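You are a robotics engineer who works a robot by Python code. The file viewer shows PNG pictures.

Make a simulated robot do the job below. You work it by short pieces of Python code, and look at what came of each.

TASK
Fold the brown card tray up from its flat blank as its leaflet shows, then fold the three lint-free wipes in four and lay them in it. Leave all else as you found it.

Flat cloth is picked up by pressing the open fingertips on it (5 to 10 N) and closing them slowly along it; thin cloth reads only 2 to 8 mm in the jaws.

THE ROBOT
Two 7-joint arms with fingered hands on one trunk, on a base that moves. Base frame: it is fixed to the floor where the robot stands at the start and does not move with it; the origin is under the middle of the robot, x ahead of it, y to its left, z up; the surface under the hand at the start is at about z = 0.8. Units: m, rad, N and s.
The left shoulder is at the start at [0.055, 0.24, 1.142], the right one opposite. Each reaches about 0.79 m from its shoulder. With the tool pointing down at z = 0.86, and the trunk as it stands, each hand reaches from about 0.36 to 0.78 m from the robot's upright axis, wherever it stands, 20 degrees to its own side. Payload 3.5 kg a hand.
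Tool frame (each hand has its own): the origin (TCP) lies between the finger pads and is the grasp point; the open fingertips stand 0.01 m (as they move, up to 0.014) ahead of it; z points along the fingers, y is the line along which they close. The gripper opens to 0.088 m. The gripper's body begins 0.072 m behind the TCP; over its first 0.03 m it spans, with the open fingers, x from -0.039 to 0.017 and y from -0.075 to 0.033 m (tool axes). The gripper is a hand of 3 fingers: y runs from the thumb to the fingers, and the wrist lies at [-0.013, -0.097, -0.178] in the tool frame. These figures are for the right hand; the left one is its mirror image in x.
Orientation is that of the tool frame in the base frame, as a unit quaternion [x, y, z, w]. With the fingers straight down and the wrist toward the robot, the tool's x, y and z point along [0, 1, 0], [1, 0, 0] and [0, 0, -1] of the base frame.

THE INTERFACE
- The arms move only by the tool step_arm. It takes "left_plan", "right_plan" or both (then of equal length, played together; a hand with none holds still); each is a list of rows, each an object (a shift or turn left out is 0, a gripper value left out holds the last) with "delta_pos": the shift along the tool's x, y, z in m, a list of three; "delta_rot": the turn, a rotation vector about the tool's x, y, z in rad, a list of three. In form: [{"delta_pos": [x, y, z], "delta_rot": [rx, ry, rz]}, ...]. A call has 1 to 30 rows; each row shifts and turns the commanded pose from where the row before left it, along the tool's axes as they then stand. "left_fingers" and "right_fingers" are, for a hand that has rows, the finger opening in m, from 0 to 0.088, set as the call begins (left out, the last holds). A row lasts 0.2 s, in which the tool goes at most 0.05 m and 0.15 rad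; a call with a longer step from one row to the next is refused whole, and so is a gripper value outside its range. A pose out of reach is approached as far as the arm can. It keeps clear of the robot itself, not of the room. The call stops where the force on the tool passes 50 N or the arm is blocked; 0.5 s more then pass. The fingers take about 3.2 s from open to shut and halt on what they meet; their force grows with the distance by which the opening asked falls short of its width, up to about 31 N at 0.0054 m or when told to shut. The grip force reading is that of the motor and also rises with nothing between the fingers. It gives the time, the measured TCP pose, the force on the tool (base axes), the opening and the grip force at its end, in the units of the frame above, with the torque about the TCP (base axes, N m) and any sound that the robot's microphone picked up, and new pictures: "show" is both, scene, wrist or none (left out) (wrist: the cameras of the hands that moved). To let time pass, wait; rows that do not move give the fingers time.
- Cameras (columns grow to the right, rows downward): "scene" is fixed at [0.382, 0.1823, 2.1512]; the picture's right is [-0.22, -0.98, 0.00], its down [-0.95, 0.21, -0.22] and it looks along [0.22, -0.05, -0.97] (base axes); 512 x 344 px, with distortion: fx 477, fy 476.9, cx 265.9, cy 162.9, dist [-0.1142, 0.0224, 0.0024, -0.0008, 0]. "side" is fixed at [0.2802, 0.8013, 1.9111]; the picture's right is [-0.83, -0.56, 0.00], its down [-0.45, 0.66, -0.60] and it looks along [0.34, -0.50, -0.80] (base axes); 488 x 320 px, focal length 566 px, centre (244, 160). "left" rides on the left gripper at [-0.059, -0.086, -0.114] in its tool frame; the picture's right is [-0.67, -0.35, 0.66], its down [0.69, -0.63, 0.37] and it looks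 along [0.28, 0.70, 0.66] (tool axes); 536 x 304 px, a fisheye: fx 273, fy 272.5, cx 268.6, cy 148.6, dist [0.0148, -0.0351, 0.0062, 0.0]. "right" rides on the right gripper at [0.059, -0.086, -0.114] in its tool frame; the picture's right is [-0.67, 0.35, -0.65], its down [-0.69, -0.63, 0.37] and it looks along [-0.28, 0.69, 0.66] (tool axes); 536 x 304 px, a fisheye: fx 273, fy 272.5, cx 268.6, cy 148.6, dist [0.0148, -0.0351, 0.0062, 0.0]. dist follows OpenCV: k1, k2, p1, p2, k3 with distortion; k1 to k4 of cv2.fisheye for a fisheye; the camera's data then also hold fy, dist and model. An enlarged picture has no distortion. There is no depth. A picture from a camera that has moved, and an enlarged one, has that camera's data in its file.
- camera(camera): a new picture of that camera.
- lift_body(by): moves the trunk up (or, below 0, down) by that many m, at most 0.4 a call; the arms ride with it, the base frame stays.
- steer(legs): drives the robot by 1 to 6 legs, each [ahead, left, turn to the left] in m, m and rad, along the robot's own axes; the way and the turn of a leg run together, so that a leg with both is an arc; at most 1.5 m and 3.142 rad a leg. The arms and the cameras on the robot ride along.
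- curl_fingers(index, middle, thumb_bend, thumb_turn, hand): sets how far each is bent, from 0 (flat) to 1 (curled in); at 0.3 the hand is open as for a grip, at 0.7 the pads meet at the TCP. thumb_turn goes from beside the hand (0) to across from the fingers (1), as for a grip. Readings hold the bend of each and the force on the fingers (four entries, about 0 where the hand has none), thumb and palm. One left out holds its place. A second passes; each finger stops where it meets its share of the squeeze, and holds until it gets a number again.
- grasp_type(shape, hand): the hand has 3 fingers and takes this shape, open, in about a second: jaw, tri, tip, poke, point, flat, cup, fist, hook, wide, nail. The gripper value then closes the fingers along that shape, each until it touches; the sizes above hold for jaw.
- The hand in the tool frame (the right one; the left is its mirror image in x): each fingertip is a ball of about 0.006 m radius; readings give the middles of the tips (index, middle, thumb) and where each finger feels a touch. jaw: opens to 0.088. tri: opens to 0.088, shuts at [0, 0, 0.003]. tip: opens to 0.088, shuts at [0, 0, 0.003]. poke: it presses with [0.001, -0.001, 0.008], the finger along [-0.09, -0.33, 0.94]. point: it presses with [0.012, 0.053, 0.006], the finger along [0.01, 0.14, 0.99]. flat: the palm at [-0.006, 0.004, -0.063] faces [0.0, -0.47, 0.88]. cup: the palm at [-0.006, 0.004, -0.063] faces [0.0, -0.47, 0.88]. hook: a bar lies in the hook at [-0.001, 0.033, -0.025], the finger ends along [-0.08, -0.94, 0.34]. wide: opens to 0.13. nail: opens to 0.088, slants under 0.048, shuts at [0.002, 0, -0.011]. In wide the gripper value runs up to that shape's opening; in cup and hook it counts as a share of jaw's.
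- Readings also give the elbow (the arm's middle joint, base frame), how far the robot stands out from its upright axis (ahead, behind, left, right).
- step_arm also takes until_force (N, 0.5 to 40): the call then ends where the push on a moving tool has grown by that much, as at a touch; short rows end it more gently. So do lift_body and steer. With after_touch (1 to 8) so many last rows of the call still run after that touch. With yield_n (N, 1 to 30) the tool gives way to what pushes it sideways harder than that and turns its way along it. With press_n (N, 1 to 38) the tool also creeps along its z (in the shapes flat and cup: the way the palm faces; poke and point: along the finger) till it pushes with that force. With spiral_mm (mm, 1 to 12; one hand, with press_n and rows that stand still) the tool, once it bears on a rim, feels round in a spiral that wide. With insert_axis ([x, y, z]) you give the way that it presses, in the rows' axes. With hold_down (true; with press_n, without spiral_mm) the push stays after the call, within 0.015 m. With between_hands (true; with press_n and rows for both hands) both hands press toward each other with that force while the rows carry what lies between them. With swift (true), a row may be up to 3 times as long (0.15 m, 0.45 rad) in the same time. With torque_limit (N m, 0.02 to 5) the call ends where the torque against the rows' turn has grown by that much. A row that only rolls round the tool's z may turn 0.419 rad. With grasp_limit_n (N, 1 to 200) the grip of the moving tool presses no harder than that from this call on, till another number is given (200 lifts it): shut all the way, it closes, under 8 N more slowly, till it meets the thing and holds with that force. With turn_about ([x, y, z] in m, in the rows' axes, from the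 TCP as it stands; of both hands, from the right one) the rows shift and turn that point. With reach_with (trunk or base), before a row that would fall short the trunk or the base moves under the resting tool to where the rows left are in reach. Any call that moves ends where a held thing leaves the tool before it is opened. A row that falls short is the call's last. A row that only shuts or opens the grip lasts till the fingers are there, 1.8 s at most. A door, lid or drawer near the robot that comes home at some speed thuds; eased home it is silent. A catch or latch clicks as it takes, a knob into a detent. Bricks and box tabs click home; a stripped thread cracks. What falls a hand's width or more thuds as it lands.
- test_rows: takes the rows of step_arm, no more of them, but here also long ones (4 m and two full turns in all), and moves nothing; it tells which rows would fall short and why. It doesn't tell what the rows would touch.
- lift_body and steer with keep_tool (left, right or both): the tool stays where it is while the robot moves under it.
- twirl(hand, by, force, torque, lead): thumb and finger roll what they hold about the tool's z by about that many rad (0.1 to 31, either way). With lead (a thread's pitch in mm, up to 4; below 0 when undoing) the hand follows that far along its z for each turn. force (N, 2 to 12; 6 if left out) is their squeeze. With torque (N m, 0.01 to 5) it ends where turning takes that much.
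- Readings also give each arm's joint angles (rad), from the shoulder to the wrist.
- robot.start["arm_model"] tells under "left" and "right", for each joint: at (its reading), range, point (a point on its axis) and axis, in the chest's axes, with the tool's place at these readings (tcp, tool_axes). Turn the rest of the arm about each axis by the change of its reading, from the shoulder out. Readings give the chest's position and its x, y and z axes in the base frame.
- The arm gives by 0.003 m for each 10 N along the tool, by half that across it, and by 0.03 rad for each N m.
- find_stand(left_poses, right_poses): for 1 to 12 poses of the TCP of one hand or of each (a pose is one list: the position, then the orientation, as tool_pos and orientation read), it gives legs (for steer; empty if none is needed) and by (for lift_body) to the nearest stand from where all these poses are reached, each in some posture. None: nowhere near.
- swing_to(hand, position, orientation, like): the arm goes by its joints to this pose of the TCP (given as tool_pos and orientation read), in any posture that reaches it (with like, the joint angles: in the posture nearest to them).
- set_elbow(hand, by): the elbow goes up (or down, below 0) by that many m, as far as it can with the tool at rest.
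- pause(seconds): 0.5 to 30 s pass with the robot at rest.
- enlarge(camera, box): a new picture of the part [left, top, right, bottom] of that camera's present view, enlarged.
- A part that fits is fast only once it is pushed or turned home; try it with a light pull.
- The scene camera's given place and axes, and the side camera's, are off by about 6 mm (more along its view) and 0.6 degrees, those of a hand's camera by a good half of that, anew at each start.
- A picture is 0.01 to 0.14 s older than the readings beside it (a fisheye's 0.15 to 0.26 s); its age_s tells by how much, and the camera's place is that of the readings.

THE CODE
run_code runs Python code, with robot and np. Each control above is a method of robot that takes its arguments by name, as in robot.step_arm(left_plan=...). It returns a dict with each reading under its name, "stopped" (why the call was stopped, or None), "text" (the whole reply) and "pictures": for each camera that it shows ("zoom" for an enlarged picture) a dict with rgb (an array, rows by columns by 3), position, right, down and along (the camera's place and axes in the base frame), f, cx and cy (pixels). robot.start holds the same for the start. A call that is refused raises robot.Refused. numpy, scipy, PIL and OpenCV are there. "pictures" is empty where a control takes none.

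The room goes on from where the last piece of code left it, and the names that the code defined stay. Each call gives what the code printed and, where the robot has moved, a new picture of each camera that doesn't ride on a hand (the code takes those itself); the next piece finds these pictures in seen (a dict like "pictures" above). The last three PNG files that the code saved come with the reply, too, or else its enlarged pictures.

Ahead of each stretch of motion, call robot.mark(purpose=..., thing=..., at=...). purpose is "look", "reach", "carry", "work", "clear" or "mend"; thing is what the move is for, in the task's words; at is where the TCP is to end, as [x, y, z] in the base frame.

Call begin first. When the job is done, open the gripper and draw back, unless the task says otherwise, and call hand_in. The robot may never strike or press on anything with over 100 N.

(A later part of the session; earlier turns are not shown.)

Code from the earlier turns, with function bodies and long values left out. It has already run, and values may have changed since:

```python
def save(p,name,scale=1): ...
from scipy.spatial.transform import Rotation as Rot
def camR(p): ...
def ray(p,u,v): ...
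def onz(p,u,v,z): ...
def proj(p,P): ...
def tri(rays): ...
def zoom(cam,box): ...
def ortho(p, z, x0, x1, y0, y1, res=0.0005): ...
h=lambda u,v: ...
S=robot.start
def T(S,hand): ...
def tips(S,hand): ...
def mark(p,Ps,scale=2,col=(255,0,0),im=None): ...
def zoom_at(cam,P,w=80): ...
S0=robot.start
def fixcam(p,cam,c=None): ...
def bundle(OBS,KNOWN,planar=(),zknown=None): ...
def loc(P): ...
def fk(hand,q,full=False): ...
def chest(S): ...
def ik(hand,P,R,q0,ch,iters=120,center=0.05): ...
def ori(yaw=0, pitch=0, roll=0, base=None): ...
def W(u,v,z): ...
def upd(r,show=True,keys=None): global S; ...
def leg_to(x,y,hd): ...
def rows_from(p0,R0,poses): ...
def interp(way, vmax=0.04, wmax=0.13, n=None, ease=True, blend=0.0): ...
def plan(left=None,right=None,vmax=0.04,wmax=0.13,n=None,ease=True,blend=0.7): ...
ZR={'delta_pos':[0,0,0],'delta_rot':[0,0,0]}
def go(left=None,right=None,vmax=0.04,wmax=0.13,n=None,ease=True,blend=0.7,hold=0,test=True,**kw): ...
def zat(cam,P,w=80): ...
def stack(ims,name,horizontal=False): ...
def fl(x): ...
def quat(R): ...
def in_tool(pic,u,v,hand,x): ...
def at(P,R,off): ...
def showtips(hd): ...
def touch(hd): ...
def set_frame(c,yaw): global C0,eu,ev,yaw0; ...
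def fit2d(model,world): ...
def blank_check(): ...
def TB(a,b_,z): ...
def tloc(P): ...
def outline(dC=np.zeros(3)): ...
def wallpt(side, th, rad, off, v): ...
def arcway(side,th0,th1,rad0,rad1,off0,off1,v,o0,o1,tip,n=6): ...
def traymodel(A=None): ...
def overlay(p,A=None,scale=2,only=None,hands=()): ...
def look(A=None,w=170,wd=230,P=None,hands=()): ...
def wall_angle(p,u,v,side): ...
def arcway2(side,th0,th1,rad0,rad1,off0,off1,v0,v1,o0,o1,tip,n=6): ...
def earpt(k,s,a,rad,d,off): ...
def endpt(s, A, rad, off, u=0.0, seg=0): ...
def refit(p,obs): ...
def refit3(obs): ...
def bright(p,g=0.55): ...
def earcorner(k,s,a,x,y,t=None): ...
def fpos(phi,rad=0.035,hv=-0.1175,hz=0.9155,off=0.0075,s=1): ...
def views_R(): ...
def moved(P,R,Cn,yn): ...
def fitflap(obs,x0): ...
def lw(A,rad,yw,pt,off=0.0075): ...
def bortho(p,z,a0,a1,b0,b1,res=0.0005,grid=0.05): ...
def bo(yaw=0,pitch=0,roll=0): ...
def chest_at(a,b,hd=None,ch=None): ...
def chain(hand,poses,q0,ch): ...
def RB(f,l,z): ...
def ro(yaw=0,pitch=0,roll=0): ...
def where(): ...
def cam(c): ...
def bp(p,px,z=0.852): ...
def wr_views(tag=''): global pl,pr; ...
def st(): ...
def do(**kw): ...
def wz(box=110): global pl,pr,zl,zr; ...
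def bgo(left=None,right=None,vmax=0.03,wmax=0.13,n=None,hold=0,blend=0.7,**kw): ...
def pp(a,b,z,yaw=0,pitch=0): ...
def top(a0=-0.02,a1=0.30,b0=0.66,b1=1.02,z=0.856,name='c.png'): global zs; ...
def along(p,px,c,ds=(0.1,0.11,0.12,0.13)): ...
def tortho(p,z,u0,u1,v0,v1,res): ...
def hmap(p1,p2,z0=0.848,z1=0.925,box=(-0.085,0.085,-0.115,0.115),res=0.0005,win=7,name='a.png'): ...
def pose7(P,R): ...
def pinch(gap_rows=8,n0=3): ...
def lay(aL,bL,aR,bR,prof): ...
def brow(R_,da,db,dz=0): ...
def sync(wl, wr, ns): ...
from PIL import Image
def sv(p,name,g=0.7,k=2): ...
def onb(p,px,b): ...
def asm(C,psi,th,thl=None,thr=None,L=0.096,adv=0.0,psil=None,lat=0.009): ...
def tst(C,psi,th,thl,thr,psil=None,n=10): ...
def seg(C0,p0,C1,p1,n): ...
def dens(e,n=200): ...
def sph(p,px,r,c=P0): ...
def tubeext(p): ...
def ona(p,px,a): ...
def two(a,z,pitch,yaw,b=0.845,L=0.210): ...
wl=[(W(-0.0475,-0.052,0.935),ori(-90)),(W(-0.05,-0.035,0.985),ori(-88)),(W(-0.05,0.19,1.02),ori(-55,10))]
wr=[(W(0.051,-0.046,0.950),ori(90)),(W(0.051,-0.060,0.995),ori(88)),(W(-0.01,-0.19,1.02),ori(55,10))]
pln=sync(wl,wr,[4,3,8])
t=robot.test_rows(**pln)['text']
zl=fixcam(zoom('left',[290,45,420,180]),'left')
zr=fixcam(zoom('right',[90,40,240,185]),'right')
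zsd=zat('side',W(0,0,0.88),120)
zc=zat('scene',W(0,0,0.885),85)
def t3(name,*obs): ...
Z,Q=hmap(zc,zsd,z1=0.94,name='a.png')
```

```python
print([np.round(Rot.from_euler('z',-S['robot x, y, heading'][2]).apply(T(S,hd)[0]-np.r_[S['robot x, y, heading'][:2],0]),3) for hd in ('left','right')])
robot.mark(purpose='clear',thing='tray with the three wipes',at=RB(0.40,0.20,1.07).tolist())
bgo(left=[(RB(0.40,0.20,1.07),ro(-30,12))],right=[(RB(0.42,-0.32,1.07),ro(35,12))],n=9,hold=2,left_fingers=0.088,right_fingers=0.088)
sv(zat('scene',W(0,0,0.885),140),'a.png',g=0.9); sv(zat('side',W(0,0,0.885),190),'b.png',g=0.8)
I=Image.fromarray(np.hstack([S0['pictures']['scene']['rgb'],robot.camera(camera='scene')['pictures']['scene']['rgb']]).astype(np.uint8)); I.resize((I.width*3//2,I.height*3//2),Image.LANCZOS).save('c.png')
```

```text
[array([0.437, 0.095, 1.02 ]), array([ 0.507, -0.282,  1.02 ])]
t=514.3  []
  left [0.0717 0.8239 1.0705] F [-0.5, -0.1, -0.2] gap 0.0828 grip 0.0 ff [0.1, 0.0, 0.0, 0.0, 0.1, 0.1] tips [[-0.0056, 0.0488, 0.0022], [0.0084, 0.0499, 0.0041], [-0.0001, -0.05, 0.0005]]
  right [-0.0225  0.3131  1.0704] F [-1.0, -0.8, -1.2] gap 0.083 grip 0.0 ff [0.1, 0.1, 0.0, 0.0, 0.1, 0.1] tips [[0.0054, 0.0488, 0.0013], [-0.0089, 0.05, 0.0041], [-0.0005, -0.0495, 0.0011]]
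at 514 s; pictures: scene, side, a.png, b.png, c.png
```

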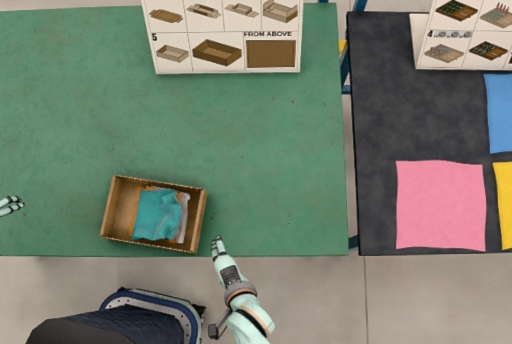

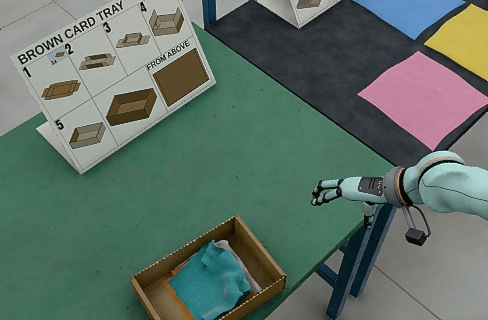

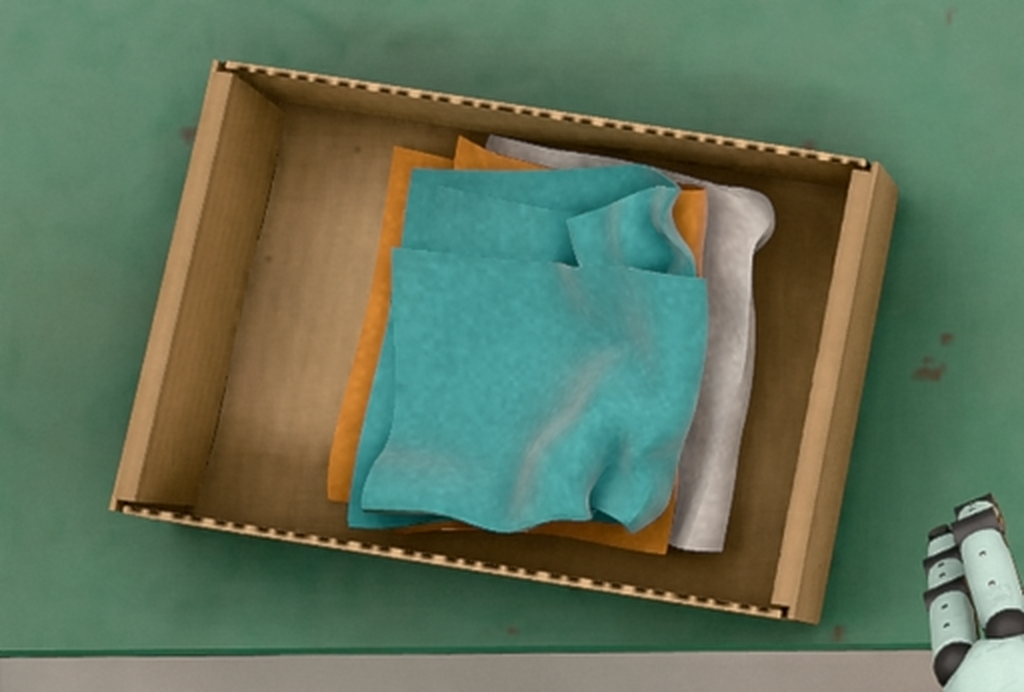

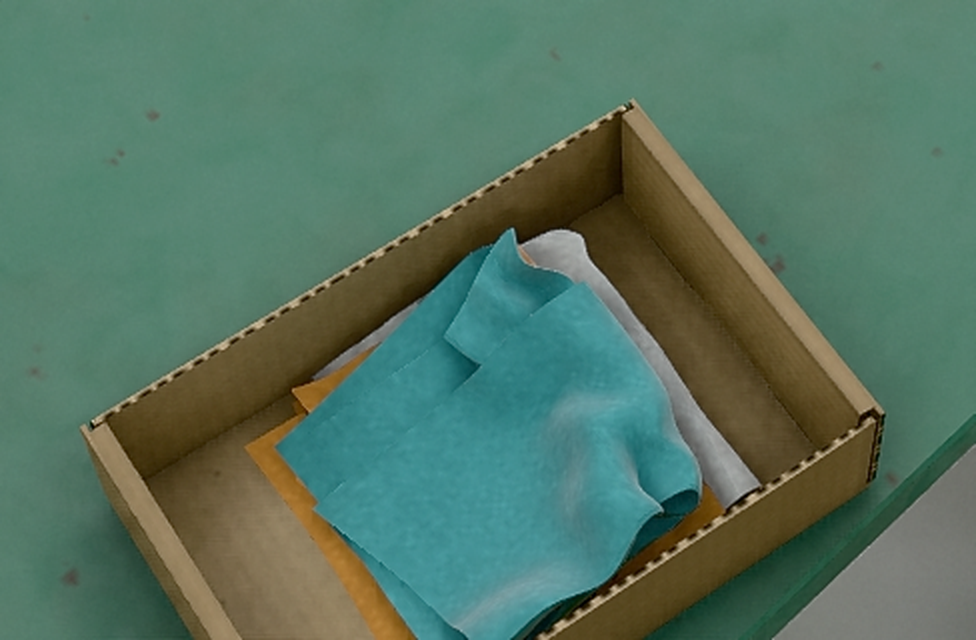

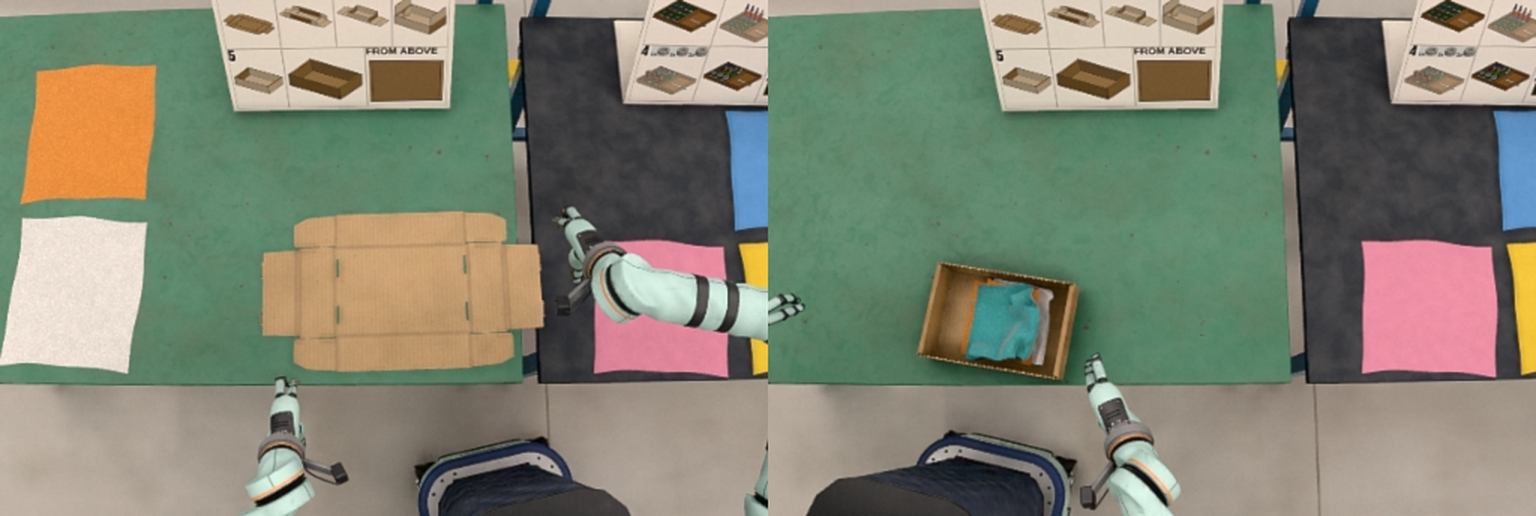

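Request:
hand_in()

```text
Handed in.
```

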